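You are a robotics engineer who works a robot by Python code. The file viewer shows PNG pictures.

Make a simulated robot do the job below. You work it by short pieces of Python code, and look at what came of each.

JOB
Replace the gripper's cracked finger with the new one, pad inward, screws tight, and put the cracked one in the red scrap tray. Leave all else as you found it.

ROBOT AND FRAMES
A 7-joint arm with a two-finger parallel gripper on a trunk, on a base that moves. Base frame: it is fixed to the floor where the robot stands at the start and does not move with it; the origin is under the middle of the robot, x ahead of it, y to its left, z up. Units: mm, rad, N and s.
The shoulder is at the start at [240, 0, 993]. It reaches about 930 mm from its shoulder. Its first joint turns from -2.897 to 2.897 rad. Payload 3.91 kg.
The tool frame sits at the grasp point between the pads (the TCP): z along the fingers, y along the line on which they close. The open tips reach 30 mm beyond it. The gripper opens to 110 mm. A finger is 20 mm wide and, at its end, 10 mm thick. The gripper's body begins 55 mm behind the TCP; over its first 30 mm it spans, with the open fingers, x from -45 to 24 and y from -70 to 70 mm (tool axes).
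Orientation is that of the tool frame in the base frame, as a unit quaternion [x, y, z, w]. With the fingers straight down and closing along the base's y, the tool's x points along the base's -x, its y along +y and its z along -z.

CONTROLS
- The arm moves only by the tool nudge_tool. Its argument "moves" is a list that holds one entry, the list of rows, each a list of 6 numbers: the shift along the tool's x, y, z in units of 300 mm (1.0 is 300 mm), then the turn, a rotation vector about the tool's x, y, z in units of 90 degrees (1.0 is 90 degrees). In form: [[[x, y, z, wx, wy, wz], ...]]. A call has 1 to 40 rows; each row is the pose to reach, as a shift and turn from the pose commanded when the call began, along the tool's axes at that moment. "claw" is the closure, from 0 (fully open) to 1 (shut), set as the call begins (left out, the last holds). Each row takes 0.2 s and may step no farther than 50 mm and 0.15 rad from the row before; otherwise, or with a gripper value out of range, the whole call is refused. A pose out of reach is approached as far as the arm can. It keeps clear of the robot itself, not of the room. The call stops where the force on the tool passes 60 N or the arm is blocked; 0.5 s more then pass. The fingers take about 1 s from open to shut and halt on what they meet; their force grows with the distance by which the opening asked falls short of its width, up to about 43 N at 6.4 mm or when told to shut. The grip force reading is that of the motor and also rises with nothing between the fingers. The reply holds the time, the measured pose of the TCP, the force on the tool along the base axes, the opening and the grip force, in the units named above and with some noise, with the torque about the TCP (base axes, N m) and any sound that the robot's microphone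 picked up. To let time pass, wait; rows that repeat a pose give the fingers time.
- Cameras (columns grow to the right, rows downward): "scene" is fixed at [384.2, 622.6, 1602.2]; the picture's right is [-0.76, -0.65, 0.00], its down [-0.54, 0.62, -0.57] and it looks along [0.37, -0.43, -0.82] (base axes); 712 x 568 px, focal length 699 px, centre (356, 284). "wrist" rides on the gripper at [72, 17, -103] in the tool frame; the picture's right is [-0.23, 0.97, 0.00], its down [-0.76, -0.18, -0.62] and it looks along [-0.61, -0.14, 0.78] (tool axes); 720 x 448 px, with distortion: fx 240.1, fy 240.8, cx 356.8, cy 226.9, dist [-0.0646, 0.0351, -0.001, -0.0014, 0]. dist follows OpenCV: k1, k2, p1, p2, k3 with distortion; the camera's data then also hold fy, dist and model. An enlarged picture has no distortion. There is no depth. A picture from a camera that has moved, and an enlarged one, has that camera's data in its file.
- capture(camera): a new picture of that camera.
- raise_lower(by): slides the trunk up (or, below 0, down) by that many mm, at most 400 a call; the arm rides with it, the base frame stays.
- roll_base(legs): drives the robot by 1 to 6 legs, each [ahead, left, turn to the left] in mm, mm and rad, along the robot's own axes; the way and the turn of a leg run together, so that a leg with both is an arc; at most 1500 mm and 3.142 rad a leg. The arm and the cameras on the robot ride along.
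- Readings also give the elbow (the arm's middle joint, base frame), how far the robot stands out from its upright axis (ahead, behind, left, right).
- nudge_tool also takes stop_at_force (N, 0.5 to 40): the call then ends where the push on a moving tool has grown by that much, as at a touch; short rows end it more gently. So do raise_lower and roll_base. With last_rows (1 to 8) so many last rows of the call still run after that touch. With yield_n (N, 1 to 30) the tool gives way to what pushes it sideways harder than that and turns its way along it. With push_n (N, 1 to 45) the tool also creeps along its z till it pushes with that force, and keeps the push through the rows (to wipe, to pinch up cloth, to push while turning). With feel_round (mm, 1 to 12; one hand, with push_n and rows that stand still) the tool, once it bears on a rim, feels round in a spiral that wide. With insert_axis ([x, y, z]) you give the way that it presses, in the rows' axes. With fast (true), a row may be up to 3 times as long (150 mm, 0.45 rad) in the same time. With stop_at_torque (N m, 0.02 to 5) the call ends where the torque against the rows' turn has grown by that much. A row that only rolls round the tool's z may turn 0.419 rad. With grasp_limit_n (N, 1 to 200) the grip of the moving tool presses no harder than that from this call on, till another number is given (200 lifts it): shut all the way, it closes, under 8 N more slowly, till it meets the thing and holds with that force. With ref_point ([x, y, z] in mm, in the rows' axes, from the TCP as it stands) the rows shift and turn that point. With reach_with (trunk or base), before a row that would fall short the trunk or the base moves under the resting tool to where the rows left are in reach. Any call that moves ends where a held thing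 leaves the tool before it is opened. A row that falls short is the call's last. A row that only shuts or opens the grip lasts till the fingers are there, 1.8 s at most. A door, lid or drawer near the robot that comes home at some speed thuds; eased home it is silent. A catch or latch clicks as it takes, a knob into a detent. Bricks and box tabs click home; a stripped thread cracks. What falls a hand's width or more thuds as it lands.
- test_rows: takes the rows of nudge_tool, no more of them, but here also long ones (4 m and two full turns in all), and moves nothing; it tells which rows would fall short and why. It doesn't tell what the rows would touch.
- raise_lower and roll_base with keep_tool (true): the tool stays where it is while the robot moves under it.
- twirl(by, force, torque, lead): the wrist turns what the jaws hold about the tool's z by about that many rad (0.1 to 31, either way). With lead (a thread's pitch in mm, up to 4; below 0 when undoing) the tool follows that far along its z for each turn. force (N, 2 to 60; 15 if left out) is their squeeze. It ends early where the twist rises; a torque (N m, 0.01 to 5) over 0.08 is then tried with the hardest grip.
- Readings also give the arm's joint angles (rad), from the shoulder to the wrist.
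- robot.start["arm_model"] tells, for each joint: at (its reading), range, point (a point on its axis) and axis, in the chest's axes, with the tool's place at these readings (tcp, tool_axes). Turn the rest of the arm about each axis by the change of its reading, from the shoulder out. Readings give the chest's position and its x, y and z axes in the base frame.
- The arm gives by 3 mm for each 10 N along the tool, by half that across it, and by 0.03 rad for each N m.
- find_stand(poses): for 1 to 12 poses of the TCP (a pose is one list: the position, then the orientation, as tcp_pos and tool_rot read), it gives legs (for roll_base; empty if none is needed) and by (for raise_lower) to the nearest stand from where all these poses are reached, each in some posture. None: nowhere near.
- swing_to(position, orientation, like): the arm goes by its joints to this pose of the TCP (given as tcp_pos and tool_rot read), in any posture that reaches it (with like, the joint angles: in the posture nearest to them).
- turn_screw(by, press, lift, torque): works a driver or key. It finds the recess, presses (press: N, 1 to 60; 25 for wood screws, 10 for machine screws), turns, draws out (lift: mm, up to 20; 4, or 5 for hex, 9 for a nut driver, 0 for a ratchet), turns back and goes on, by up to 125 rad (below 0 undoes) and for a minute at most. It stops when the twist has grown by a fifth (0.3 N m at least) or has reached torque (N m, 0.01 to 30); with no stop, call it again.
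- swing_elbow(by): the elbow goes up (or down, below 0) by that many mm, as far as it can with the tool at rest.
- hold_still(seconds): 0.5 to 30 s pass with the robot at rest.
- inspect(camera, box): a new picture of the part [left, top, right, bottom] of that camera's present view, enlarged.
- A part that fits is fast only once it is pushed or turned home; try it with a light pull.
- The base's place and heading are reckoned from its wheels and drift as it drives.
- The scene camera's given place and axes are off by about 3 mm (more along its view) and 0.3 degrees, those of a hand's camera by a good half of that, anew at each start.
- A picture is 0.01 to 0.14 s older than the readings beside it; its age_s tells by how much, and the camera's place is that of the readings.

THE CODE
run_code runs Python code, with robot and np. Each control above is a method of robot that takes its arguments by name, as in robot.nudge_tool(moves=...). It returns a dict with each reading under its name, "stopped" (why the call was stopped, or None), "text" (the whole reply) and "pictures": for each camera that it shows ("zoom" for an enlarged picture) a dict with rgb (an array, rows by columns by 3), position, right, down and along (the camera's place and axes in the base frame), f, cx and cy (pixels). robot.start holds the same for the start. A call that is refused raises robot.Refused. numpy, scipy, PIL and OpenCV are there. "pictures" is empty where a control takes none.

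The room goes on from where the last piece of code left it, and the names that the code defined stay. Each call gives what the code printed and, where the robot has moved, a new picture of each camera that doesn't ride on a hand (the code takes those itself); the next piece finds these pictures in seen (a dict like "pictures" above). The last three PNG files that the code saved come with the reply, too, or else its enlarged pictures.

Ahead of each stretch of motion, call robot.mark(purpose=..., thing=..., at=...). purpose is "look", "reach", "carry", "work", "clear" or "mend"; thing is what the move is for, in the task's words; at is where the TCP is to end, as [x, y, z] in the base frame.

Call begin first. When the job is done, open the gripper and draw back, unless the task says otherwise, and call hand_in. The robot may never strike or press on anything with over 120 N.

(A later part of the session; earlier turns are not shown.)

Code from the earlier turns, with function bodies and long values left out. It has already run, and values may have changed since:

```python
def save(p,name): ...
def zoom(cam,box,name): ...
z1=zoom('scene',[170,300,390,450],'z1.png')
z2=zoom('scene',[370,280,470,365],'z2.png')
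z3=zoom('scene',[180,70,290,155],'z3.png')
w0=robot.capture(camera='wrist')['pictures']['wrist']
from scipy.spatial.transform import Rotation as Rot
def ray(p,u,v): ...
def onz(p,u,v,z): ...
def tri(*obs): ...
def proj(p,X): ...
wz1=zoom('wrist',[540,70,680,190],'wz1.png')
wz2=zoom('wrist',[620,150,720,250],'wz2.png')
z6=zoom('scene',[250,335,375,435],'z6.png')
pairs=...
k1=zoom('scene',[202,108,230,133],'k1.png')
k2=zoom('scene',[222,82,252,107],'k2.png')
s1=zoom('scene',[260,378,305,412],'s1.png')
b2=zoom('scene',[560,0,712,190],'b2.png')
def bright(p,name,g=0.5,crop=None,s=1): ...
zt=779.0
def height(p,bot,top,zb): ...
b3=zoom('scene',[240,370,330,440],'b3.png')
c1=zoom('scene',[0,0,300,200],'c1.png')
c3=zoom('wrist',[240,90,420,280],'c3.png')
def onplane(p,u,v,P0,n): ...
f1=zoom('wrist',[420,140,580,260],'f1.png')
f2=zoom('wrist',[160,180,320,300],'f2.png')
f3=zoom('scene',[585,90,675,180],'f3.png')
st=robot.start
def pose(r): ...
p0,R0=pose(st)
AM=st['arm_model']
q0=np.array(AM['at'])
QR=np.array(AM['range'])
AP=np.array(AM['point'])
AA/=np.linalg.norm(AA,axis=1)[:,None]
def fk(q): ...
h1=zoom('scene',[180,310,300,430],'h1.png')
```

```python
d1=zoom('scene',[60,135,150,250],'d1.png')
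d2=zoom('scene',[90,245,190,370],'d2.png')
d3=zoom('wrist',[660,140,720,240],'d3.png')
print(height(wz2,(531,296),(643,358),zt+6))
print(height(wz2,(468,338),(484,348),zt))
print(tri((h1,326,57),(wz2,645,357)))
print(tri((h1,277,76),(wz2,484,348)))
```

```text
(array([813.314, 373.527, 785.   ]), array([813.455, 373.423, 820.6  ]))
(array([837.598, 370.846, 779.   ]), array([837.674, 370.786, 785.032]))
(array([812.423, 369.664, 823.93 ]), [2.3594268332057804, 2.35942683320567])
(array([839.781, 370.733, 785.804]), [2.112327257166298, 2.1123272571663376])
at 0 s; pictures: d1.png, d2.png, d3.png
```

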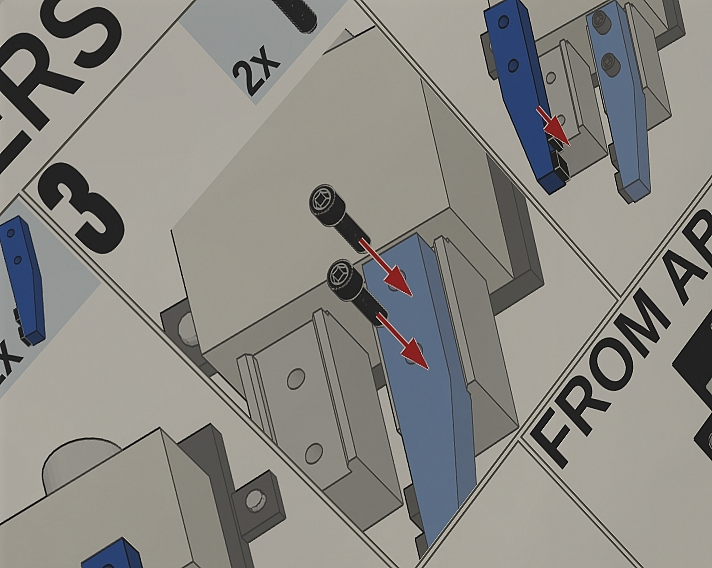

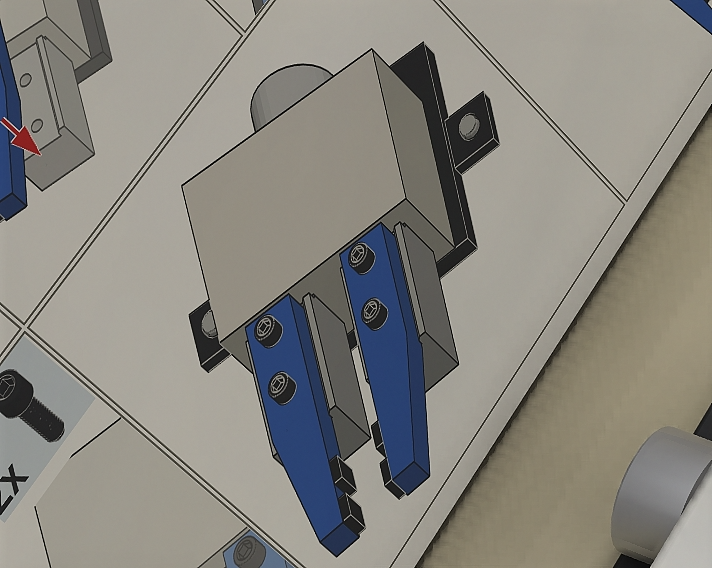

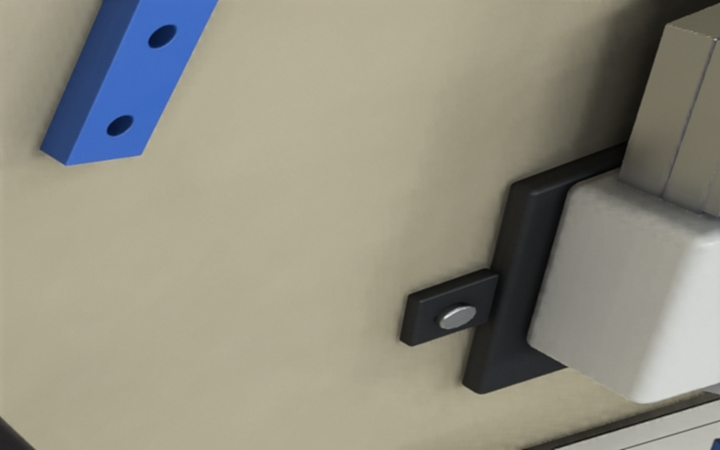

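```python
from scipy.optimize import least_squares
def Rz(a): return Rot.from_rotvec([0,0,np.radians(a)]).as_matrix()
def toolR(az,lean):
    # tool x horizontal at azimuth az; lean>0 tips the fingers toward azimuth az-90
    l=np.radians(lean)
    x=np.array([0,1.,0]);z=np.array([np.sin(l),0,-np.cos(l)]);y=np.cross(z,x)
    return Rz(az-90)@np.c_[x,y,z]
def ik(p,R,qs,chest,w=2.0):
    def f(q):
        a,B,_=fk(q)
        m=np.maximum(0,0.25-np.minimum(q-QR[:,0],QR[:,1]-q))
        return np.r_[a+chest-p,300*Rot.from_matrix(B@R.T).as_rotvec(),w*0.2*(q-qs),2*m]
    s=least_squares(f,np.clip(qs,QR[:,0]+1e-3,QR[:,1]-1e-3),bounds=(QR[:,0],QR[:,1]))
    return s.x,np.linalg.norm(s.fun[:6])
from scipy.spatial.transform import Slerp
def sim(seq,chest,q,n=8):
    a,B,_=fk(q);p=a+chest;R=B
    for name,p1,R1 in seq:
        sl=Slerp([0,1],Rot.from_matrix([R,R1]));worst=0
        for t in np.linspace(0,1,n+1)[1:]:
            q,e=ik(p+(p1-p)*t,sl(t).as_matrix(),q,chest);worst=max(worst,e)
        p,R=p1,R1
        print(f'{name:8s}',np.round(q,2),'err %.1f'%worst,'elbow',np.round(fk(q)[2][3]+chest))
    return q
def at(G,R,g): return np.array(G,float)-R@np.array(g,float)
def P(name,G,az,lean,g): 
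    R=toolR(az,lean);return (name,at(G,R,g),R)
tipg=(65,-28.6,32.5)
seq=[P('K1',(1160,47,795),94,25,(0,0,25)),P('lay',(787,328,826),108.6,25,(0,0,25)),P('T1',(787,328,826),108.6,-30,(0,0,16)),
P('use-70',(709,406,824),110,60,tipg),P('use+10',(709,406,824),190,60,tipg),P('useB-70',(682,397,824),110,60,tipg),P('useB-100',(682,397,824),80,60,tipg),
P('tw',(709,406,824),198.6,0,(0,0,30)),P('tray',(970,35,785),120,0,(0,0,30)),P('new',(650,195,782),176,0,(0,0,30))]
for d in [(160,0,60),(180,150,100)]:
    print(d);sim(seq,np.array(st['chest position'])+d,np.array(st['joint angles']))
for zz in (828,):
    c=onz(s1,180.5,192.5,zz)
    for uv in [(180,156),(146,179),(211,172)]:
        d=onz(s1,*uv,zz)-c;print(np.degrees(np.arctan2(d[1],d[0])),np.linalg.norm(d))
```

```text
(160, 0, 60)
K1       [ 0.44  1.48 -1.57  1.    1.28 -1.15  2.11] err 0.0 elbow [ 740. -120. 1022.]
lay      [ 0.23  1.15 -1.37  2.1   0.83 -1.86  2.87] err 0.0 elbow [730. -41. 911.]
T1       [ 0.02  1.57 -1.66  1.32  2.03 -1.78  2.57] err 0.0 elbow [ 761.   28. 1049.]
use-70   [ 0.23  0.74 -1.55  2.39 -0.2  -1.88  2.64] err 58.2 elbow [645. -20. 787.]
use+10   [ 0.45  1.07 -1.43  1.91  1.56 -0.88  1.08] err 0.0 elbow [ 701. -107.  884.]
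useB-70  [ 0.19  0.34 -1.44  2.45 -0.5  -1.81  2.28] err 0.0 elbow [530.  11. 715.]
useB-100 [-1.72  0.26  0.4   2.22 -1.24 -1.85  2.28] err 0.0 elbow [396. 124. 713.]
tw       [-1.79  1.39  1.4   1.77 -1.42 -1.77 -0.28] err 0.0 elbow [357. 355. 992.]
tray     [-0.82  1.42  1.49  1.51 -1.41 -1.64  0.36] err 0.0 elbow [ 670.  236. 1000.]
new      [-1.89  1.31  1.6   2.42 -1.38 -1.75 -0.45] err 0.0 elbow [324. 342. 960.]
(180, 150, 100)
K1       [ 0.7   1.39 -1.54  1.05  1.27 -1.09  1.89] err 0.0 elbow [ 714.  -51. 1031.]
lay      [ 0.77  1.15 -1.62  2.43  0.83 -1.72  2.78] err 0.0 elbow [679. -53. 943.]
T1       [ 0.44  1.48 -1.69  1.72  1.9  -1.77  2.56] err 0.0 elbow [ 759.   29. 1058.]
use-70   [ 0.75  1.04 -2.1   2.57 -0.22 -1.68  2.96] err 47.7 elbow [660. -33. 894.]
use+10   [ 0.95  0.85 -1.54  2.12  1.61 -1.13  0.83] err 47.1 elbow [605. -50. 855.]
useB-70  [ 0.71  1.01 -2.2   2.57 -0.33 -1.77  3.  ] err 66.1 elbow [661. -18. 883.]
useB-100 [ 1.21  0.27 -2.57  2.57 -1.06 -2.01  2.47] err 61.6 elbow [461.  96. 738.]
tw       [ 1.33 -1.09 -1.72  2.21 -1.25 -1.96 -0.62] err 37.9 elbow [377. 472. 932.]
tray     [ 2.64 -1.05 -1.96  1.54 -1.01 -1.89  0.21] err 0.0 elbow [716. 274. 925.]
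new      [ 1.55 -1.06 -1.38  2.57 -1.17 -1.91 -0.89] err 21.7 elbow [447. 462. 910.]
-44.47175391765714 3.1049659676386145
18.220494835475776 2.9652958689863507
-101.2116149829642 2.827577247607418
at 0 s; pictures: none, as the robot has not moved
```

```python
def ik_elb(p,R,qs,chest,ez):
    def f(q):
        a,B,pts=fk(q)
        return np.r_[a+chest-p,300*Rot.from_matrix(B@R.T).as_rotvec(),0.02*(pts[3][2]+chest[2]-ez),0.05*(q-qs)]
    s=least_squares(f,np.clip(qs,QR[:,0]+1e-3,QR[:,1]-1e-3),bounds=(QR[:,0],QR[:,1]))
    return s.x,np.linalg.norm(s.fun[:6]),fk(s.x)[2][3]+chest
qs=np.array([0.45,1.3,-1.43,1.91,1.56,-0.88,1.08])
for d in [(140,-60,80),(140,0,140),(30,0,60)]:
    ch=np.array(st['chest position'])+d;print(d)
    for n,p,R in [P('K1',(1160,47,795),94,25,(0,0,25))]+[P('use%d'%az,(682,397,824),az,60,tipg) for az in (138,168,198,228,258,288)]+[P('lay',(787,328,826),108.6,25,(0,0,25)),P('T1',(787,328,826),108.6,-30,(0,0,16)),P('layB',(820,420,826),198.6,25,(0,0,25)),P('T1B',(820,420,826),198.6,-30,(0,0,16)),P('tw',(709,406,824),198.6,0,(0,0,30))]:
        q,e,el=ik_elb(p,R,qs,ch,ch[2]-20);print(f'  {n:7s}',np.round(q,2),'%.1f'%e,np.round(el))
def rows_for(poses,p0,R0):
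    return [list(np.r_[R0.T@(p-p0)/300,Rot.from_matrix(R0.T@R).as_rotvec()/(np.pi/2)]) for p,R in poses]
ps=[P('K1',(1160,47,795),94,25,(0,0,25)),P('T1',(787,328,826),108.6,-30,(0,0,16)),P('u',(682,397,824),198,60,tipg)]
print(robot.find_stand(poses=[list(p)+list(Rot.from_matrix(R).as_quat()) for n,p,R in ps])['text'])
```

```text
(140, -60, 80)
  K1      [ 0.24  1.53 -1.74  0.77  1.45 -1.04  2.11] 0.0 [ 738. -110. 1053.]
  use138  [ 0.28  1.4  -1.81  2.28  0.25 -1.2   3.  ] 0.0 [ 728. -126. 1002.]
  use168  [ 0.36  1.54 -1.84  2.07  0.62 -0.46  2.51] 0.0 [ 728. -154. 1053.]
  use198  [ 0.24  1.54 -1.81  1.71  2.34 -0.47  0.58] 0.0 [ 738. -110. 1053.]
  use228  [-0.04  1.54 -1.82  1.25  2.72 -1.06  0.  ] 0.0 [ 738.   -9. 1053.]
  use258  [-0.45  1.55 -1.96  0.67  2.86 -1.67 -0.36] 0.0 [ 689.  126. 1050.]
  use288  [-0.7   1.56 -2.16  0.45  2.86 -2.01 -0.7 ] 27.8 [ 636.  195. 1049.]
  lay     [ 0.1   1.39 -1.54  1.9   0.98 -1.6   3.  ] 0.0 [ 736.  -61. 1009.]
  T1      [-0.19  1.52 -1.66  1.    1.98 -1.81  2.47] 0.0 [ 726.   44. 1053.]
  layB    [-0.02  1.52 -1.61  1.32  1.77 -1.16  0.97] 0.0 [ 738.  -15. 1053.]
  T1B     [-0.7   1.53 -1.71  0.54  1.34 -1.87  0.87] 0.0 [ 633.  199. 1053.]
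  tw      [-0.2   1.51 -1.54  1.52  1.51 -1.59  1.39] 0.0 [ 726.   45. 1053.]
(140, 0, 140)
  K1      [ 0.27  1.56 -2.08  0.74  1.77 -0.82  2.01] 0.0 [ 735.  -66. 1113.]
  use138  [ 0.49  1.31 -2.01  2.33  0.04 -1.1   3.  ] 0.1 [ 699. -132. 1027.]
  use168  [ 0.47  1.56 -2.04  2.12  0.22 -0.33  2.8 ] 0.0 [ 715. -135. 1113.]
  use198  [ 0.34  1.55 -1.99  1.77  2.65 -0.4   0.2 ] 0.0 [ 730.  -88. 1113.]
  use228  [ 0.06  1.56 -2.    1.36  2.85 -0.99 -0.19] 0.0 [ 741.   11. 1113.]
  use258  [-0.28  1.53 -2.06  0.92  2.86 -1.53 -0.46] 0.0 [ 717.  129. 1102.]
  use288  [-0.64  1.5  -2.27  0.51  2.86 -1.99 -0.82] 0.0 [ 651.  235. 1084.]
  lay     [ 0.28  1.32 -1.68  2.02  0.87 -1.51  3.  ] 0.1 [ 724.  -63. 1041.]
  T1      [-0.04  1.54 -1.86  1.18  2.06 -1.64  2.42] 0.0 [ 738.   50. 1113.]
  layB    [ 0.12  1.54 -1.79  1.47  1.82 -0.99  0.92] 0.0 [ 741.   -8. 1113.]
  T1B     [-0.46  1.55 -1.91  0.95  1.5  -1.75  1.08] 0.0 [ 688.  190. 1113.]
  tw      [-0.04  1.53 -1.72  1.7   1.51 -1.43  1.43] 0.0 [ 738.   50. 1113.]
(30, 0, 60)
  K1      [ 0.03  1.43 -0.88  0.2   0.83 -1.02  1.64] 62.5 [ 630.   19. 1025.]
  use138  [ 0.51  1.54 -1.79  2.16  0.4  -0.85  2.89] 0.0 [ 601. -144. 1033.]
  use168  [ 0.51  1.53 -1.76  1.87  1.45 -0.35  1.6 ] 0.0 [ 601. -144. 1033.]
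  use198  [ 0.3   1.53 -1.75  1.44  2.55 -0.77  0.3 ] 0.0 [ 624.  -72. 1033.]
  use228  [-0.06  1.54 -1.79  0.88  2.76 -1.4  -0.13] 0.0 [ 627.   55. 1033.]
  use258  [-0.5   1.5  -2.02  0.2   2.86 -2.01 -0.52] 21.2 [ 568.  201. 1014.]
  use288  [-0.52  1.65 -2.27  0.55  2.86 -2.01 -0.84] 61.5 [ 570.  202. 1059.]
  lay     [ 0.26  1.52 -1.57  1.74  1.11 -1.41  2.75] 0.0 [ 626.  -58. 1033.]
  T1      [-0.35  1.52 -1.57  0.37  1.76 -2.01  2.  ] 0.0 [ 596.  155. 1035.]
  layB    [-0.02  1.51 -1.52  0.99  1.84 -1.31  0.64] 0.0 [ 629.   43. 1033.]
  T1B     [-0.7   1.56 -1.96  0.2   1.51 -1.75  0.54] 10.1 [ 523.  258. 1036.]
  tw      [-0.05  1.51 -1.48  1.39  1.49 -1.65  1.11] 0.0 [ 627.   55. 1033.]
legs: [[300.0, 0.0, 0.0]]
by: 0.0
at 0 s; pictures: scene
```

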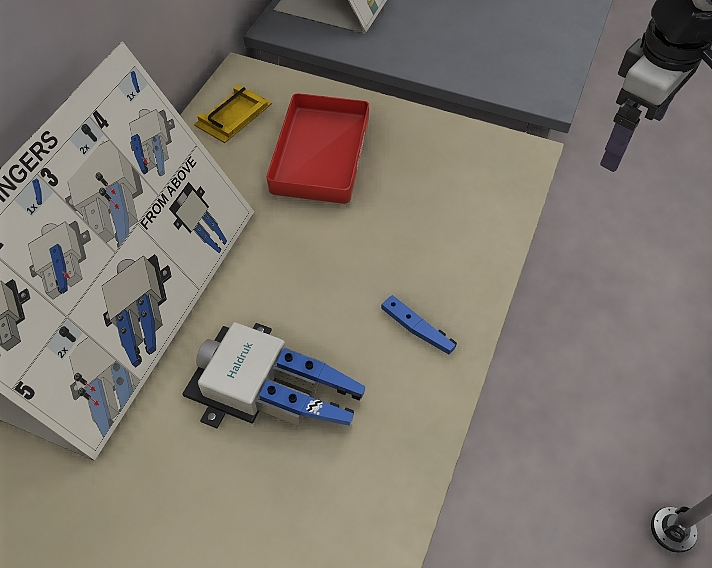

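```python
from scipy.interpolate import CubicSpline
last=robot.start
def show(r):
    print('stop:',r['stopped'],'| t',r.get('t'),'tcp',r.get('tcp_pos'),'rot',r.get('tool_rot'),'F',r.get('force'),'M',r.get('moment'),'w',r.get('gripper_width'),'gf',r.get('grip_force'))
    print('   q',r.get('joint angles'),'elbow',r.get('elbow'),'chest',r.get('chest position'),'base',r.get('robot x, y, heading'))
    ex={k:v for k,v in r.items() if k not in robot.start}
    if ex: print('   extra',ex)
def path(p0,R0,wps,vmax=35.,wmax=0.12,blend=25.):
    # dense polyline through waypoints, corners rounded, eased at both ends
    P_=[np.array(p0,float)];Q_=[Rot.from_matrix(R0).as_quat()]
    pa,Ra=P_[0],R0
    for pb,Rb in wps:
        pb=np.array(pb,float);ang=np.linalg.norm(Rot.from_matrix(Ra.T@Rb).as_rotvec())
        L=max(np.linalg.norm(pb-pa),ang*vmax/wmax);n=max(1,int(np.ceil(L/0.25)))
        t=np.linspace(0,1,n+1)[1:];qq=Slerp([0,1],Rot.from_matrix([Ra,Rb]))(t).as_quat()
        for ti,q in zip(t,qq):
            P_.append(pa+(pb-pa)*ti);Q_.append(q if q@Q_[-1]>0 else -q)
        pa,Ra=pb,Rb
    X=np.c_[np.array(P_),np.array(Q_)];N=len(X)
    h=int(blend/0.25)
    if len(wps)>1 and h>0:
        C=np.r_[np.zeros((1,7)),np.cumsum(X,0)];i=np.arange(N);k=np.minimum(h,np.minimum(i,N-1-i))
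        X=(C[i+k+1]-C[i-k])/(2*k+1)[:,None]
    L=(N-1)*0.25
    n=2
    while True:
        v=np.minimum(1,np.minimum(np.arange(1,n+1),np.arange(n,0,-1))/3.)
        if v.sum()*vmax>=L: break
        n+=1
    s=np.cumsum(v)/v.sum()*(N-1)
    Y=np.array([np.interp(s,np.arange(N),X[:,j]) for j in range(7)]).T
    return [(y[:3],Rot.from_quat(y[3:]).as_matrix()) for y in Y]
def cl(w): return float(np.clip(1-w/110.,0,1))
def send(poses,ref=None,quiet=False,**kw):
    global last
    p0,R0=ref if ref is not None else pose(last)
    rows=[[float(x) for x in r] for r in rows_for(poses,p0,R0)]
    last=robot.nudge_tool(moves=[rows],**kw)
    if not quiet: show(last)
    return last
def test(poses,ref=None):
    p0,R0=ref if ref is not None else pose(last)
    print(robot.test_rows(moves=[[[float(x) for x in r] for r in rows_for(poses,p0,R0)]])['text'])
p0,R0=pose(last);sh=np.array([170,0,0])
RK=toolR(94,25)
test(path(p0,R0,[(at((1160,47,795),RK,(0,0,85))-sh,RK),(at((1160,47,795),RK,(0,0,25))-sh,RK)]))
test([(p-sh,R) for n,p,R in [P('K1',(1160,47,860),94,25,(0,0,25)),P('lay',(787,328,826),108.6,25,(0,0,25)),P('T1',(787,328,826),108.6,-30,(0,0,16))]+[P('u',(682,397,824),az,60,tipg) for az in (138,150,170,190,210,230)]])
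```

```text
every row is in reach
every row is in reach
at 0 s; pictures: scene
```

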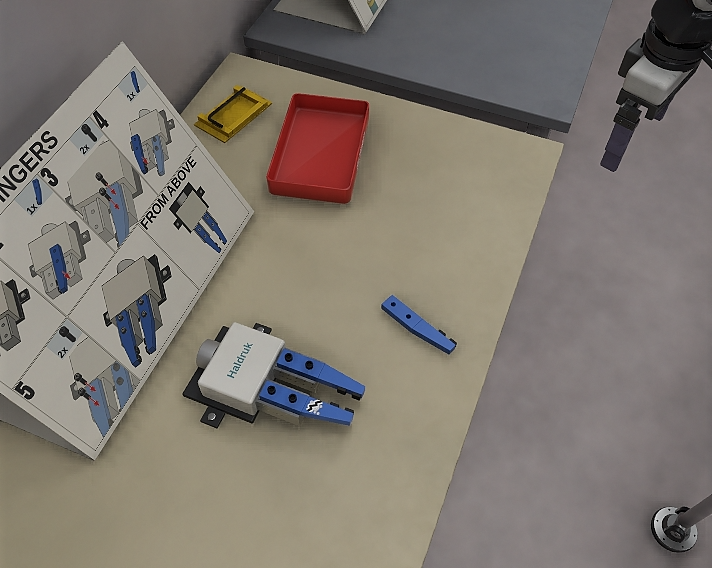

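```python
pre=at((1160,47,795),RK,(0,0,80))
robot.mark(purpose='reach',thing='hex key',at=[float(x) for x in pre])
last=robot.roll_base(legs=[[170,0,0]]);show(last)
w1=robot.capture(camera='wrist')['pictures']['wrist'];save(w1,'w1.png')
p0,R0=pose(last);print(R0.T@(w1['position']-p0),R0.T@w1['along'])
print(last['text'])
```

```text
stop: None | t 1.3 tcp [720.4, -107.2, 992.3] rot [0.0, 1.0, 0.0, -0.002] F [1.0, -0.3, 0.3] M [0.02, 0.09, -0.06] w 110.0 gf 0.1
   q [1.47, 1.749, -1.023, 2.218, 2.063, -1.878, 0.876] elbow [479.3, -346.3, 1073.6] chest [314.8, -0.8, 993.9] base [175.4, -0.9, -0.003]
[  73.615   17.4   -103.606] [-0.607 -0.142  0.782]
t: 1.3
tcp_pos: [720.4, -107.2, 992.3]
tool_rot: [0.0, 1.0, 0.0, -0.002]
force: [1.0, -0.3, 0.3]
moment: [0.02, 0.09, -0.06]
gripper_width: 110.0
grip_force: 0.1
joint angles: [1.47, 1.749, -1.023, 2.218, 2.063, -1.878, 0.876]
elbow: [479.3, -346.3, 1073.6]
trunk travel left (down, up): [-508.0, 174.0]
robot x, y, heading: [175.4, -0.9, -0.003]
stands out: [599.0, 340.0, 340.0, 417.0]
chest position: [314.8, -0.8, 993.9]
chest axes: [[1.0, 0.0008, -0.0022], [-0.0008, 1.0, 0.0], [0.0022, 0.0, 1.0]]
at 1 s; pictures: scene, w1.png
```

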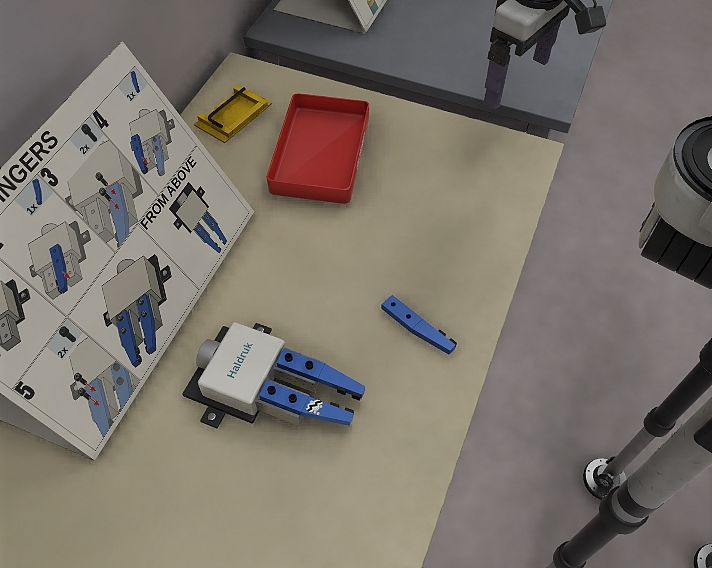

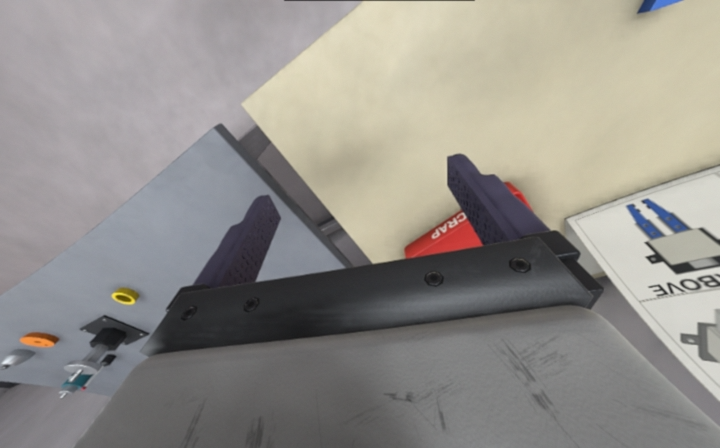

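```python
LOG=[]
def camR(p): 
    M=np.c_[p['right'],p['down'],p['along']];U,_,V=np.linalg.svd(M);return U@V
def logpair(r,w):
    p,R=pose(r);LOG.append((R.T@(w['position']-p),R.T@camR(w)))
logpair(robot.start,w0);logpair(last,w1)
Ct=np.array([72.3,16.8,-102.8]);Rct=Rot.from_matrix([l[1] for l in LOG]).mean().as_matrix()
def toolfrom(w):
    R=camR(w)@Rct.T;return w['position']-R@Ct,R
def wrist(name=None,log=True):
    w=robot.capture(camera='wrist')['pictures']['wrist']
    if name: save(w,name)
    if log: logpair(last,w)
    return w
print('corner before/after',onz(w0,296,215,zt),onz(w1,242,104,zt))
g1=zoom('scene',[470,50,530,110],'g1.png')
cmd=toolfrom(w1);print(cmd[0])
print([proj(g1,cmd[0]+cmd[1]@np.array(q)) for q in [(10,65,30),(-10,65,30)]])
a,B=toolfrom(w0);print([proj(f3,a+B@np.array(q)) for q in [(10,65,30),(-10,65,30)]])
def go(wps,vmax=35.,wmax=0.12,blend=25.,**kw):
    global cmd
    ps=path(*cmd,wps,vmax,wmax,blend);assert len(ps)<=40,len(ps)
    r=send(ps,ref=cmd,**kw)
    m=toolfrom(wrist())
    if r['stopped']: cmd=m
    else: cmd=(np.array(wps[-1][0],float),wps[-1][1])
    print('   rows',len(ps),'cam-tcp',m[0],'err',m[0]-wps[-1][0],'rot err deg',np.degrees(Rot.from_matrix(m[1]@wps[-1][1].T).as_rotvec()))
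    return r
go([(pre,RK)],claw=cl(16))
w2=wrist('w2.png',False)
```

```text
corner before/after [ 672.052 -237.655  779.   ] [ 674.375 -239.836  779.   ]
[ 718.99  -106.729  993.065]
[array([338.971, 598.937]), array([221.738, 536.149])]
[array([262.524, 542.742]), array([172.295, 494.116])]
stop: None | t 4.8 tcp [1124.9, 44.3, 872.3] rot [0.665, 0.714, 0.16, 0.148] F [0.1, -0.4, -0.4] M [0.02, -0.01, 0.04] w 16.0 gf 0.1
   q [0.555, 1.721, -1.609, 1.225, 1.468, -1.225, 2.213] elbow [737.4, -159.1, 1046.2] chest [312.6, -0.4, 994.3] base [175.3, -0.9, -0.003]
   extra {"joints allow a turn about the tool's z of": [0.698, -5.061]}
   rows 15 cam-tcp [1123.39    43.802  872.017] err [-2.883 -0.839  4.512] rot err deg [ 0.119 -0.052  0.086]
at 5 s; pictures: scene, g1.png, w2.png
```

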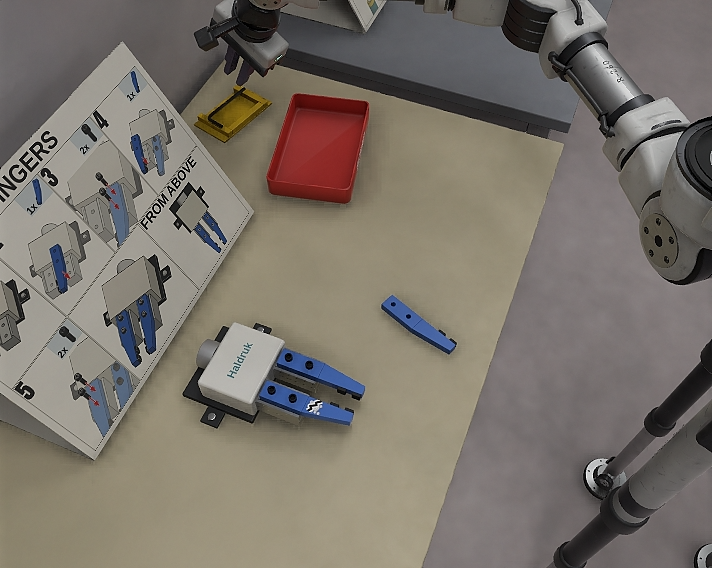

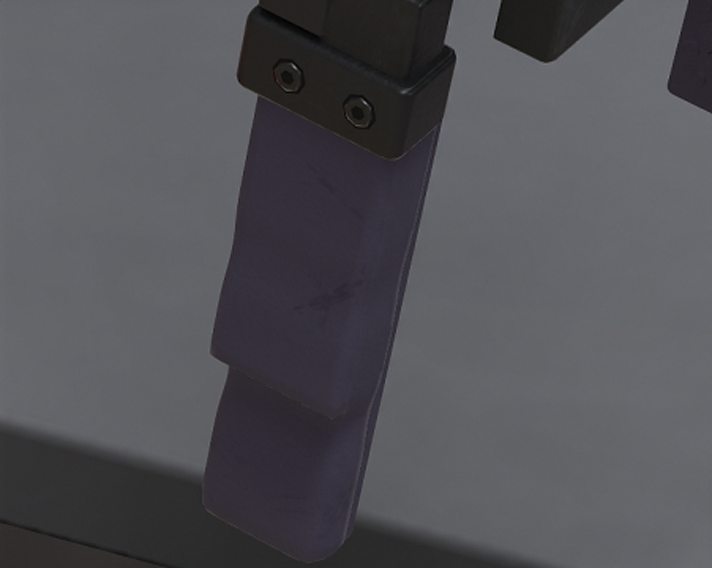

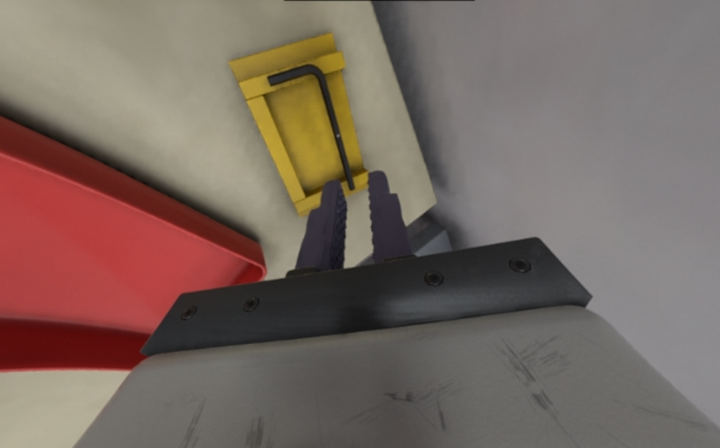

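```python
a1=zoom('wrist',[210,20,450,220],'a1.png')
a2=zoom('wrist',[300,140,420,215],'a2.png');bright(a2,'a2.png',0.7)
a3=zoom('scene',[190,50,280,145],'a3.png');bright(a3,'a3.png',0.7)
m=toolfrom(w2)
for q in [(10,8,30),(10,-8,30),(-10,8,30),(-10,-8,30),(10,18,30),(10,-18,30),(0,0,25),(0,0,85)]:
    X=m[0]+m[1]@np.array(q);print(q,proj(a2,X),proj(a3,X))
for X in [(1122.39,109.678,794.5),(1162.393,19.054,797),(1159.13,66.762,797)]: print(proj(a1,X))
```

```text
(10, 8, 30) [393.539 182.279] [343.318 172.367]
(10, -8, 30) [239.733 215.613] [386.023 213.2  ]
(-10, 8, 30) [431.153 348.621] [392.487 134.334]
(-10, -8, 30) [288.695 376.998] [434.827 174.867]
(10, 18, 30) [492.152 160.907] [316.602 146.822]
(10, -18, 30) [146.004 235.927] [412.688 238.697]
(0, 0, 25) [338.649 308.415] [392.79  163.311]
(0, 0, 85) [338.2    83.563] [352.24  281.997]
[261.894 123.086]
[438.782 370.062]
[410.387 247.873]
at 5 s; pictures: a1.png, a2.png, a3.png
```

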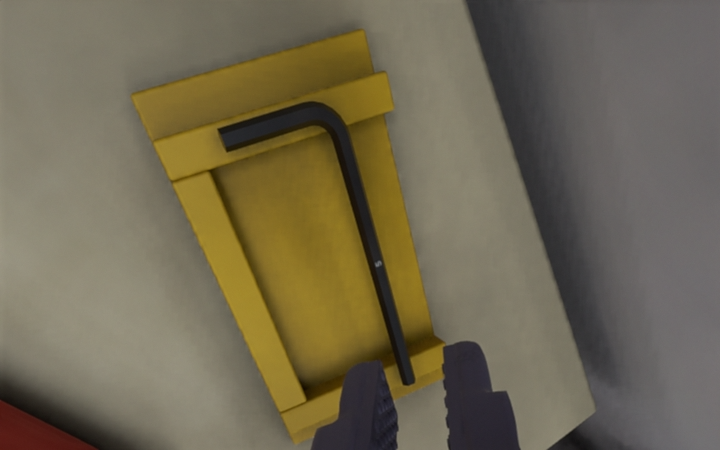

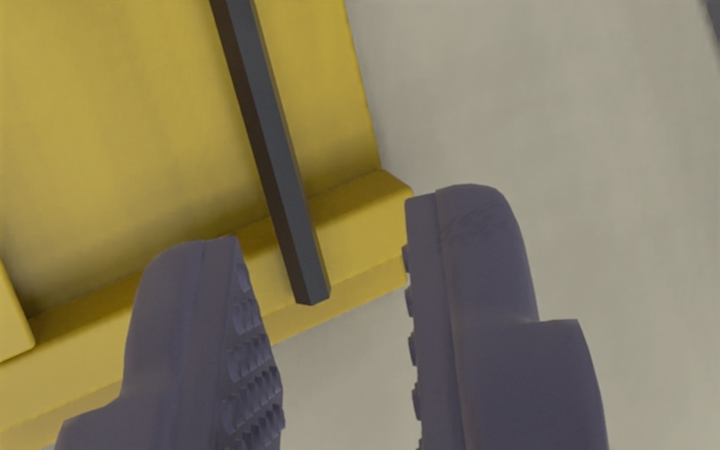

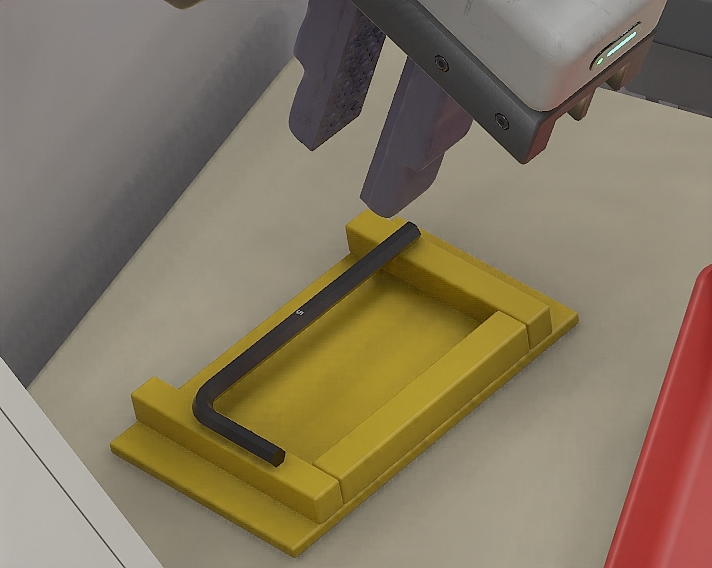

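```python
OBS=[]  # (point name, kind, picture, u, v, sigma px) ; kind: 's' scene, 'w' wrist now, 'w0' wrist before the drive
def ob(n,*l):
    for k,p,u,v in l: OBS.append((n,k,p,u,v))
for k,(a,b) in pairs.items(): ob('nf_'+k,('s',z2,*a),('w0',wz1,*b))
ob('bolt',('s',z1,292,137),('w0',wz2,462,273))
ob('platec',('s',h1,277,76),('w0',wz2,484,348))
ob('tcorner',('s',b2,269,430),('w0',c3,281,299),('w',w1,242,104))
ob('five',('s',k2,174,409),('w',a1,378,264))
ob('r1a',('s',k1,58,213),('w',a1,386,71))
ob('r1b',('s',k1,121,164),('w',a1,394,110))
ob('r1c',('s',k1,552,492),('w',a1,153,141))
ob('r1d',('s',k1,613,441),('w',a1,171,181))
ob('r2a',('s',k2,296,176),('w',a2,413,187))
ob('pa',('s',z3,90,360),('w',a1,364,29))
ob('pb',('s',z3,290,474),('w',a1,132,95))
ob('kend',('s',k2,477,170),('w',a2,320,302))
ob('tback',('s',c1,550,125),('w',a1,596,410))
TOBS=[] # tool points: (sx, sy, width, kind, picture, toolpose or None, u, v)
TOBS+=[(1,1,16,'w',a2,None,406,199),(1,-1,16,'w',a2,None,237,236),(1,1,110,'w',f1,None,157,66),(-1,1,110,'w',f1,None,157,172),(1,-1,110,'w',f2,None,472,56),(-1,-1,110,'w',f2,None,518,139),
 (1,1,16,'s',a3,toolfrom(w2),312,151),(1,-1,16,'s',a3,toolfrom(w2),360,197),(-1,1,16,'s',a3,toolfrom(w2),358,116)]
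def rv(x): return Rot.from_rotvec(x).as_matrix()
def corr(p,kind,x):
    q=dict(p);M=camR(p)
    if kind=='s':
        q['position']=p['position']+x[0:3];M=rv(x[3:6])@M
    else:
        t,R=toolfrom(p);q['position']=p['position']+R@x[6:9];M=R@rv(x[9:12])@R.T@M
    if kind in('s','w0'):
        D=rv([0,0,x[14]]);q['position']=D@q['position']+[x[12],x[13],0];M=D@M
    q['right'],q['down'],q['along']=M.T
    return q
XB=np.zeros(18)
def bundle(verbose=True):
    global XB,PT
    names=sorted({o[0] for o in OBS})
    X0=np.array([tri(*[(corr(o[2],o[1],XB),o[3],o[4]) for o in OBS if o[0]==n])[0] for n in names])
    def f(y):
        x=y[:18];X=dict(zip(names,y[18:].reshape(-1,3)));r=[];cache={}
        def cc(p,k):
            if (id(p),k) not in cache: cache[id(p),k]=corr(p,k,x)
            return cache[id(p),k]
        for n,k,p,u,v in OBS: r+=list((proj(cc(p,k),X[n])-[u,v])/1.2)
        for sx,sy,w,k,p,tp,u,v in TOBS:
            t,R=tp if tp is not None else toolfrom(p)
            r+=list((proj(cc(p,k),t+R@[sx*(9.5+x[15]),sy*(w/2+0.8+x[16]),30+x[17]])-[u,v])/1.5)
        sig=np.r_[[3,3,4],[.005]*3,[1.8]*3,[.003]*3,3,3,.004,.7,.4,.3]
        return np.r_[r,x/sig]
    s=least_squares(f,np.r_[XB,X0.ravel()],x_scale='jac')
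    XB=s.x[:18];PT=dict(zip(names,s.x[18:].reshape(-1,3)))
    if verbose:
        print('x',XB,'rms',np.sqrt(np.mean(s.fun**2)))
        res=s.fun[:2*len(OBS)].reshape(-1,2)
        print('big',[(o[0],o[1],np.round(r,1)) for o,r in zip(OBS,res) if np.abs(r).max()>1.8], np.round(s.fun[2*len(OBS):-18],1))
bundle()
for n,X in PT.items(): print(n,X)
CS=lambda p:corr(p,'s',XB);CW=lambda p:corr(p,'w',XB)
```

```text
x [ 0.761 -2.857 -5.808  0.     0.005  0.     1.613 -0.011  0.239  0.
 -0.001 -0.001  0.411 -0.884 -0.003 -0.052  0.082 -0.018] rms 0.40219477850516017
big [] [-0.   0.6 -0.4  0.   0.1 -0.3 -0.3 -1.3  0.6 -0.5  0.3  1.  -0.1  0.1
 -0.1  0.   0.5 -0.7]
bolt [793.871 337.557 786.617]
five [1146.074   66.883  798.685]
kend [1149.612   19.458  798.185]
nf_hole2 [655.159 193.02  790.508]
nf_hole_root [683.156 191.234 790.542]
nf_mid_out_top [639.898 205.005 790.424]
nf_mid_pad_top [638.758 183.289 789.892]
nf_root_out_top [695.557 201.416 790.556]
nf_root_pad_top [694.068 179.897 790.546]
nf_tip_out_top [581.641 198.26  790.455]
nf_tip_pad_top [581.018 186.626 789.796]
pa [1161.413  127.868  783.189]
pb [1092.413  122.774  783.244]
platec [836.089 365.799 786.019]
r1a [1162.159  117.     793.173]
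r1b [1163.146  107.407  792.717]
r1c [1092.932  112.183  793.747]
r1d [1093.752  102.823  793.561]
r2a [1169.076   28.676  792.46 ]
tback [1271.413  -58.994  762.218]
tcorner [ 672.654 -241.939  778.093]
at 5 s; pictures: none, as the robot has not moved
```

```python
HC={} # point -> (height over bench, sigma)
for n in PT:
    if n.startswith('nf_'): HC[n]=(12,.7)
HC.update(five=(18,.6),kend=(18,.6),pa=(3,.6),pb=(3,.6),r1a=(13,.7),r1b=(13,.7),r1c=(13,.7),r1d=(13,.7),r2a=(13,.7),tback=(0,1),tcorner=(0,1),platec=(6,1))
def bundle(verbose=True):
    global XB,PT,ZT
    names=sorted({o[0] for o in OBS})
    X0=np.array([PT[n] if n in PT else tri(*[(corr(o[2],o[1],XB),o[3],o[4]) for o in OBS if o[0]==n])[0] for n in names])
    def f(y):
        x=y[:18];X=dict(zip(names,y[19:].reshape(-1,3)));r=[];cache={}
        def cc(p,k):
            if (id(p),k) not in cache: cache[id(p),k]=corr(p,k,x)
            return cache[id(p),k]
        for n,k,p,u,v in OBS: r+=list((proj(cc(p,k),X[n])-[u,v])/1.2)
        for sx,sy,w,k,p,tp,u,v in TOBS:
            t,R=tp if tp is not None else toolfrom(p)
            r+=list((proj(cc(p,k),t+R@[sx*(9.5+x[15]),sy*(w/2+0.8+x[16]),30+x[17]])-[u,v])/1.5)
        for n,(h,s_) in HC.items(): r.append((X[n][2]-y[18]-h)/s_)
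        sig=np.r_[[3,3,4],[.005]*3,[1.8]*3,[.003]*3,3,3,.004,.7,.4,.3]
        return np.r_[r,x/sig]
    s=least_squares(f,np.r_[XB,779,X0.ravel()],x_scale='jac')
    XB=s.x[:18];ZT=s.x[18];PT=dict(zip(names,s.x[19:].reshape(-1,3)))
    if verbose:
        print('x',XB,'ZT',ZT,'rms',np.sqrt(np.mean(s.fun**2)))
        res=s.fun[:2*len(OBS)].reshape(-1,2)
        print('big',[(o[0],o[1],np.round(r,1)) for o,r in zip(OBS,res) if np.abs(r).max()>1.8], np.round(s.fun[2*len(OBS):-18],1))
bundle()
print(PT['five'],PT['kend'])
zk=(PT['five'][2]+PT['kend'][2])/2
se=onz(CW(a1),223,139,zk);print('short end',se)
eL=PT['kend']-PT['five'];eL[2]=0;eL/=np.linalg.norm(eL)
corner=PT['five']+eL*((se-PT['five'])@eL);corner[2]=zk-2.5
print('corner',corner,'long',(PT['kend']-corner)@eL,'short',np.linalg.norm((se-corner)[:2]))
azK=np.degrees(np.arctan2(-eL[1],-eL[0]));GK=corner+63*eL;RK=toolR(azK,27);pK=at(GK,RK,(0,0,24.5));print(azK,GK,pK)
KEY0=(corner.copy(),eL.copy())
cmd=toolfrom(w2)
robot.mark(purpose='reach',thing='hex key',at=[float(x) for x in pK])
go([(pK-25*RK[:,2],RK),(pK,RK)],vmax=12,blend=10,claw=cl(12.5),stop_at_force=5)
a4=zoom('wrist',[230,0,450,230],'a4.png');a5=zoom('wrist',[320,145,400,205],'a5.png');bright(a5,'a5.png',0.7)
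a6=zoom('scene',[200,70,260,130],'a6.png');bright(a6,'a6.png',0.7)
```

```text
x [-0.505 -4.722 -6.918 -0.001  0.004  0.001  1.606 -0.032  0.24   0.
 -0.001 -0.001  0.395 -0.339 -0.002 -0.058  0.081 -0.034] ZT 780.0736009165579 rms 0.4843812635582542
big [('tback', 's', array([-1.8, -0.5]))] [ 0.   0.5 -0.4 -0.   0.2 -0.4 -0.3 -1.4  0.6 -0.5  0.3  1.   0.   0.1
 -0.1 -0.   0.7 -0.6 -0.   0.  -0.2 -0.7  0.   0.  -0.1 -0.9  0.5  0.4
 -0.1  0.  -0.1 -0.5  0.7  0.5 -0.3 -0.4  0.1  1.1]
[1146.369   66.695  798.364] [1149.602   19.546  798.342]
short end [1110.204  109.55   798.353]
corner [1143.275  111.818  795.853] long 92.48861127718376 short 33.1485239960803
93.92287726269258 [1147.585   48.966  795.853] [1136.488   48.205  817.683]
stop: None | t 7.5 tcp [1139.5, 49.7, 817.1] rot [0.662, 0.712, 0.172, 0.161] F [-0.8, 0.5, 1.5] M [0.04, 0.03, 0.01] w 11.9 gf 0.1
   q [0.529, 1.642, -1.663, 1.197, 1.382, -1.126, 2.236] elbow [740.0, -152.8, 1019.2] chest [313.1, -1.5, 995.0] base [175.3, -0.9, -0.003]
   extra {"joints allow a turn about the tool's z of": [0.698, -5.236]}
   rows 7 cam-tcp [1138.144   49.884  818.695] err [1.656 1.679 1.012] rot err deg [-0.075 -0.194  0.274]
at 8 s; pictures: scene, a4.png, a5.png, a6.png
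```

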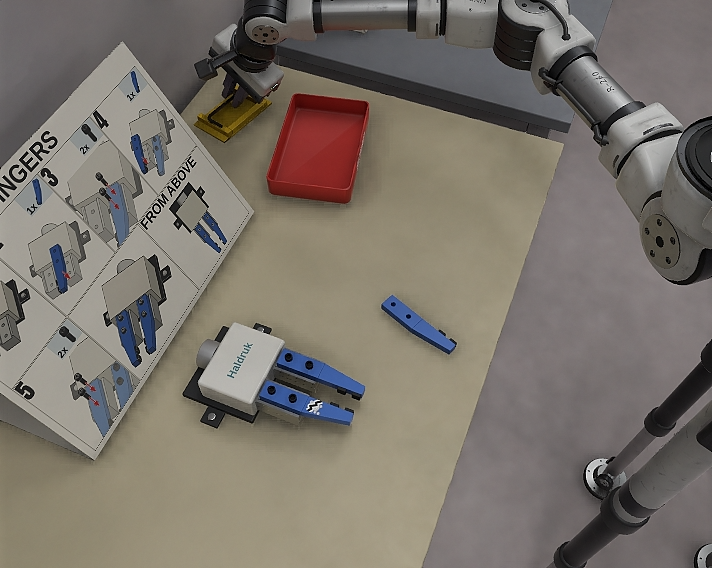

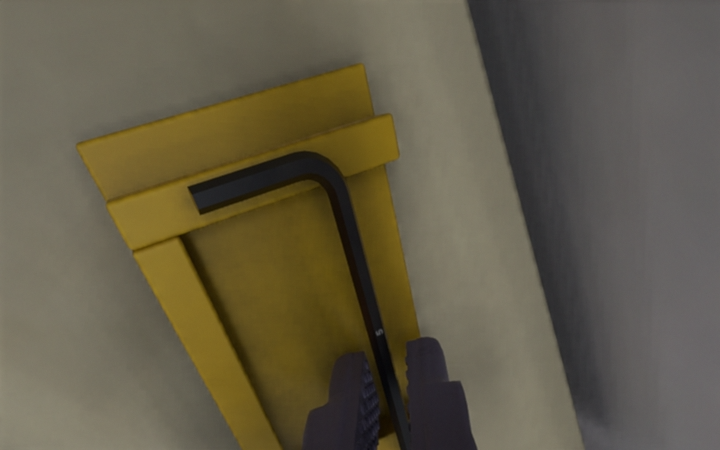

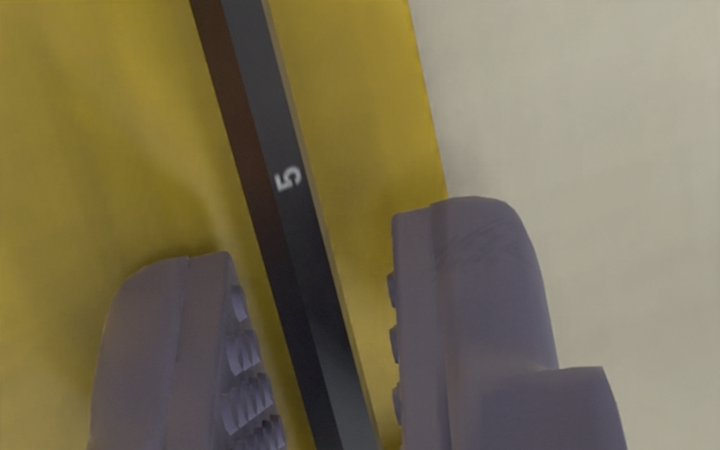

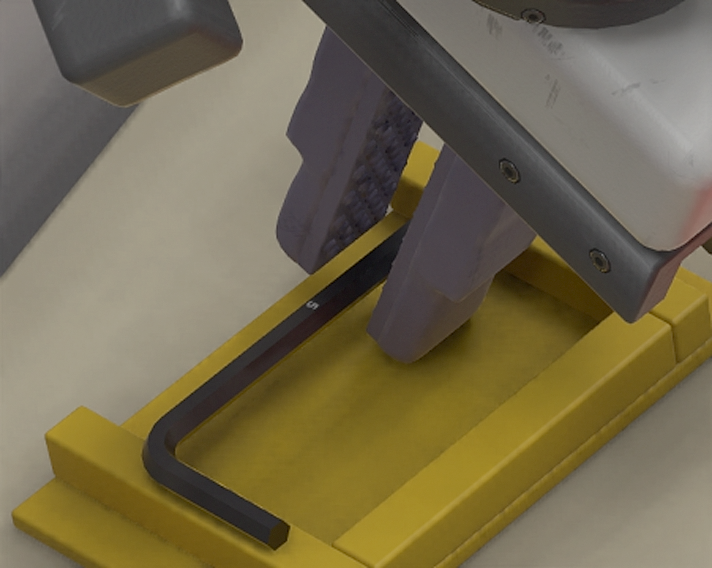

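```python
m=toolfrom(a5)
for n,p,uv in [('five',a5,(288,178)),('r1a',a4,(391,113)),('r1c',a4,(107,202)),('pa',a4,(364,64)),('pb',a4,(77,145))]: print(n,proj(CW(p),PT[n]),uv)
for sy,uv in [(1,(311,274)),(-1,(366,331))]: print(proj(CS(a6),m[0]+m[1]@[9.45,sy*6.8,30]),uv)
print(proj(CS(a6),PT['five']))
X,e=tri((CW(a5),288,178),(CS(a6),312.5,304.5));print(X,e,m[1].T@(X-[0,0,2.5]-m[0]))
print(np.array([l[0] for l in LOG]))
```

```text
five [277.934 202.779] (288, 178)
r1a [387.775 123.671] (391, 113)
r1c [104.238 214.907] (107, 202)
pa [360.307  74.091] (364, 64)
pb [ 76.536 157.005] (77, 145)
[300.493 276.206] (311, 274)
[355.813 330.815] (366, 331)
[314.739 306.028]
[1147.462   67.293  797.971] [0.8335777465596428, 0.8335777465596764] [16.717 -1.2   25.463]
[[  72.202   15.6   -100.956]
 [  73.615   17.4   -103.606]
 [  71.858   15.526 -103.198]
 [  72.553   16.382 -104.843]]
at 8 s; pictures: none, as the robot has not moved
```

```python
def TW(p):
    # wrist picture expressed in the tool frame (free of pose noise)
    t,R=toolfrom(p);q=CW(p)
    q['position']=R.T@(q['position']-t)
    for k in('right','down','along'): q[k]=R.T@q[k]
    return q
def TS(p,R,t,known):
    # scene picture expressed in the tool frame, pinned by tool points seen in it
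    q=CS(p);q['position']=R.T@(q['position']-t)
    for k in('right','down','along'): q[k]=R.T@q[k]
    sh=[]
    for X,uv in known:
        o,d=ray(q,*uv);e=np.array(X,float)-o;sh.append(e-d*(e@d))
    q['position']=q['position']+np.mean(sh,0);q['shift']=np.mean(sh,0);return q
ts=TS(a6,cmd[1],cmd[0],[((9.45,6.8,30),(311,274)),((9.45,-6.8,30),(366,331))])
X,e=tri((TW(a5),288,178),(ts,312.5,304.5));Kc=X-cmd[1].T@[0,0,2.5];print(Kc,e,ts['shift'])
assert Kc[2]<26.5
robot.mark(purpose='reach',thing='hex key',at=[float(x) for x in pK])
send([cmd],ref=cmd,claw=1.0)
up=pK+[-12,0,40]
robot.mark(purpose='carry',thing='hex key',at=[float(x) for x in up])
go([(up,RK)],vmax=20)
a7=zoom('wrist',[230,0,450,230],'a7.png');a8=zoom('scene',[190,50,270,130],'a8.png');bright(a8,'a8.png',0.7)
```

```text
[18.153 -0.74  24.217] [0.006286847188872144, 0.006286847188839265] [-0.026 -1.049  0.268]
stop: None | t 8.3 tcp [1139.4, 49.6, 816.7] rot [0.662, 0.712, 0.171, 0.161] F [-0.1, 0.6, 2.9] M [-0.04, -0.01, 0.03] w 4.0 gf 42.0
   q [0.529, 1.642, -1.663, 1.201, 1.381, -1.124, 2.238] elbow [738.5, -151.4, 1017.8] chest [313.2, -1.5, 994.9] base [175.3, -0.9, -0.003]
   extra {'mean force': [-0.13, 0.0, 2.05], "joints allow a turn about the tool's z of": [0.698, -5.236]}
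stop: None | t 9.6 tcp [1127.9, 49.7, 858.1] rot [0.662, 0.712, 0.172, 0.161] F [0.0, 0.1, 0.1] M [0.01, 0.01, 0.01] w 4.0 gf 42.8
   q [0.562, 1.709, -1.632, 1.26, 1.426, -1.175, 2.255] elbow [733.2, -161.0, 1040.4] chest [314.0, -0.9, 993.5] base [175.3, -0.9, -0.003]
   extra {"joints allow a turn about the tool's z of": [0.698, -5.236]}
   rows 5 cam-tcp [1127.241   49.203  857.38 ] err [ 2.753  0.999 -0.302] rot err deg [-0.057 -0.207  0.254]
at 10 s; pictures: scene, a7.png, a8.png
```

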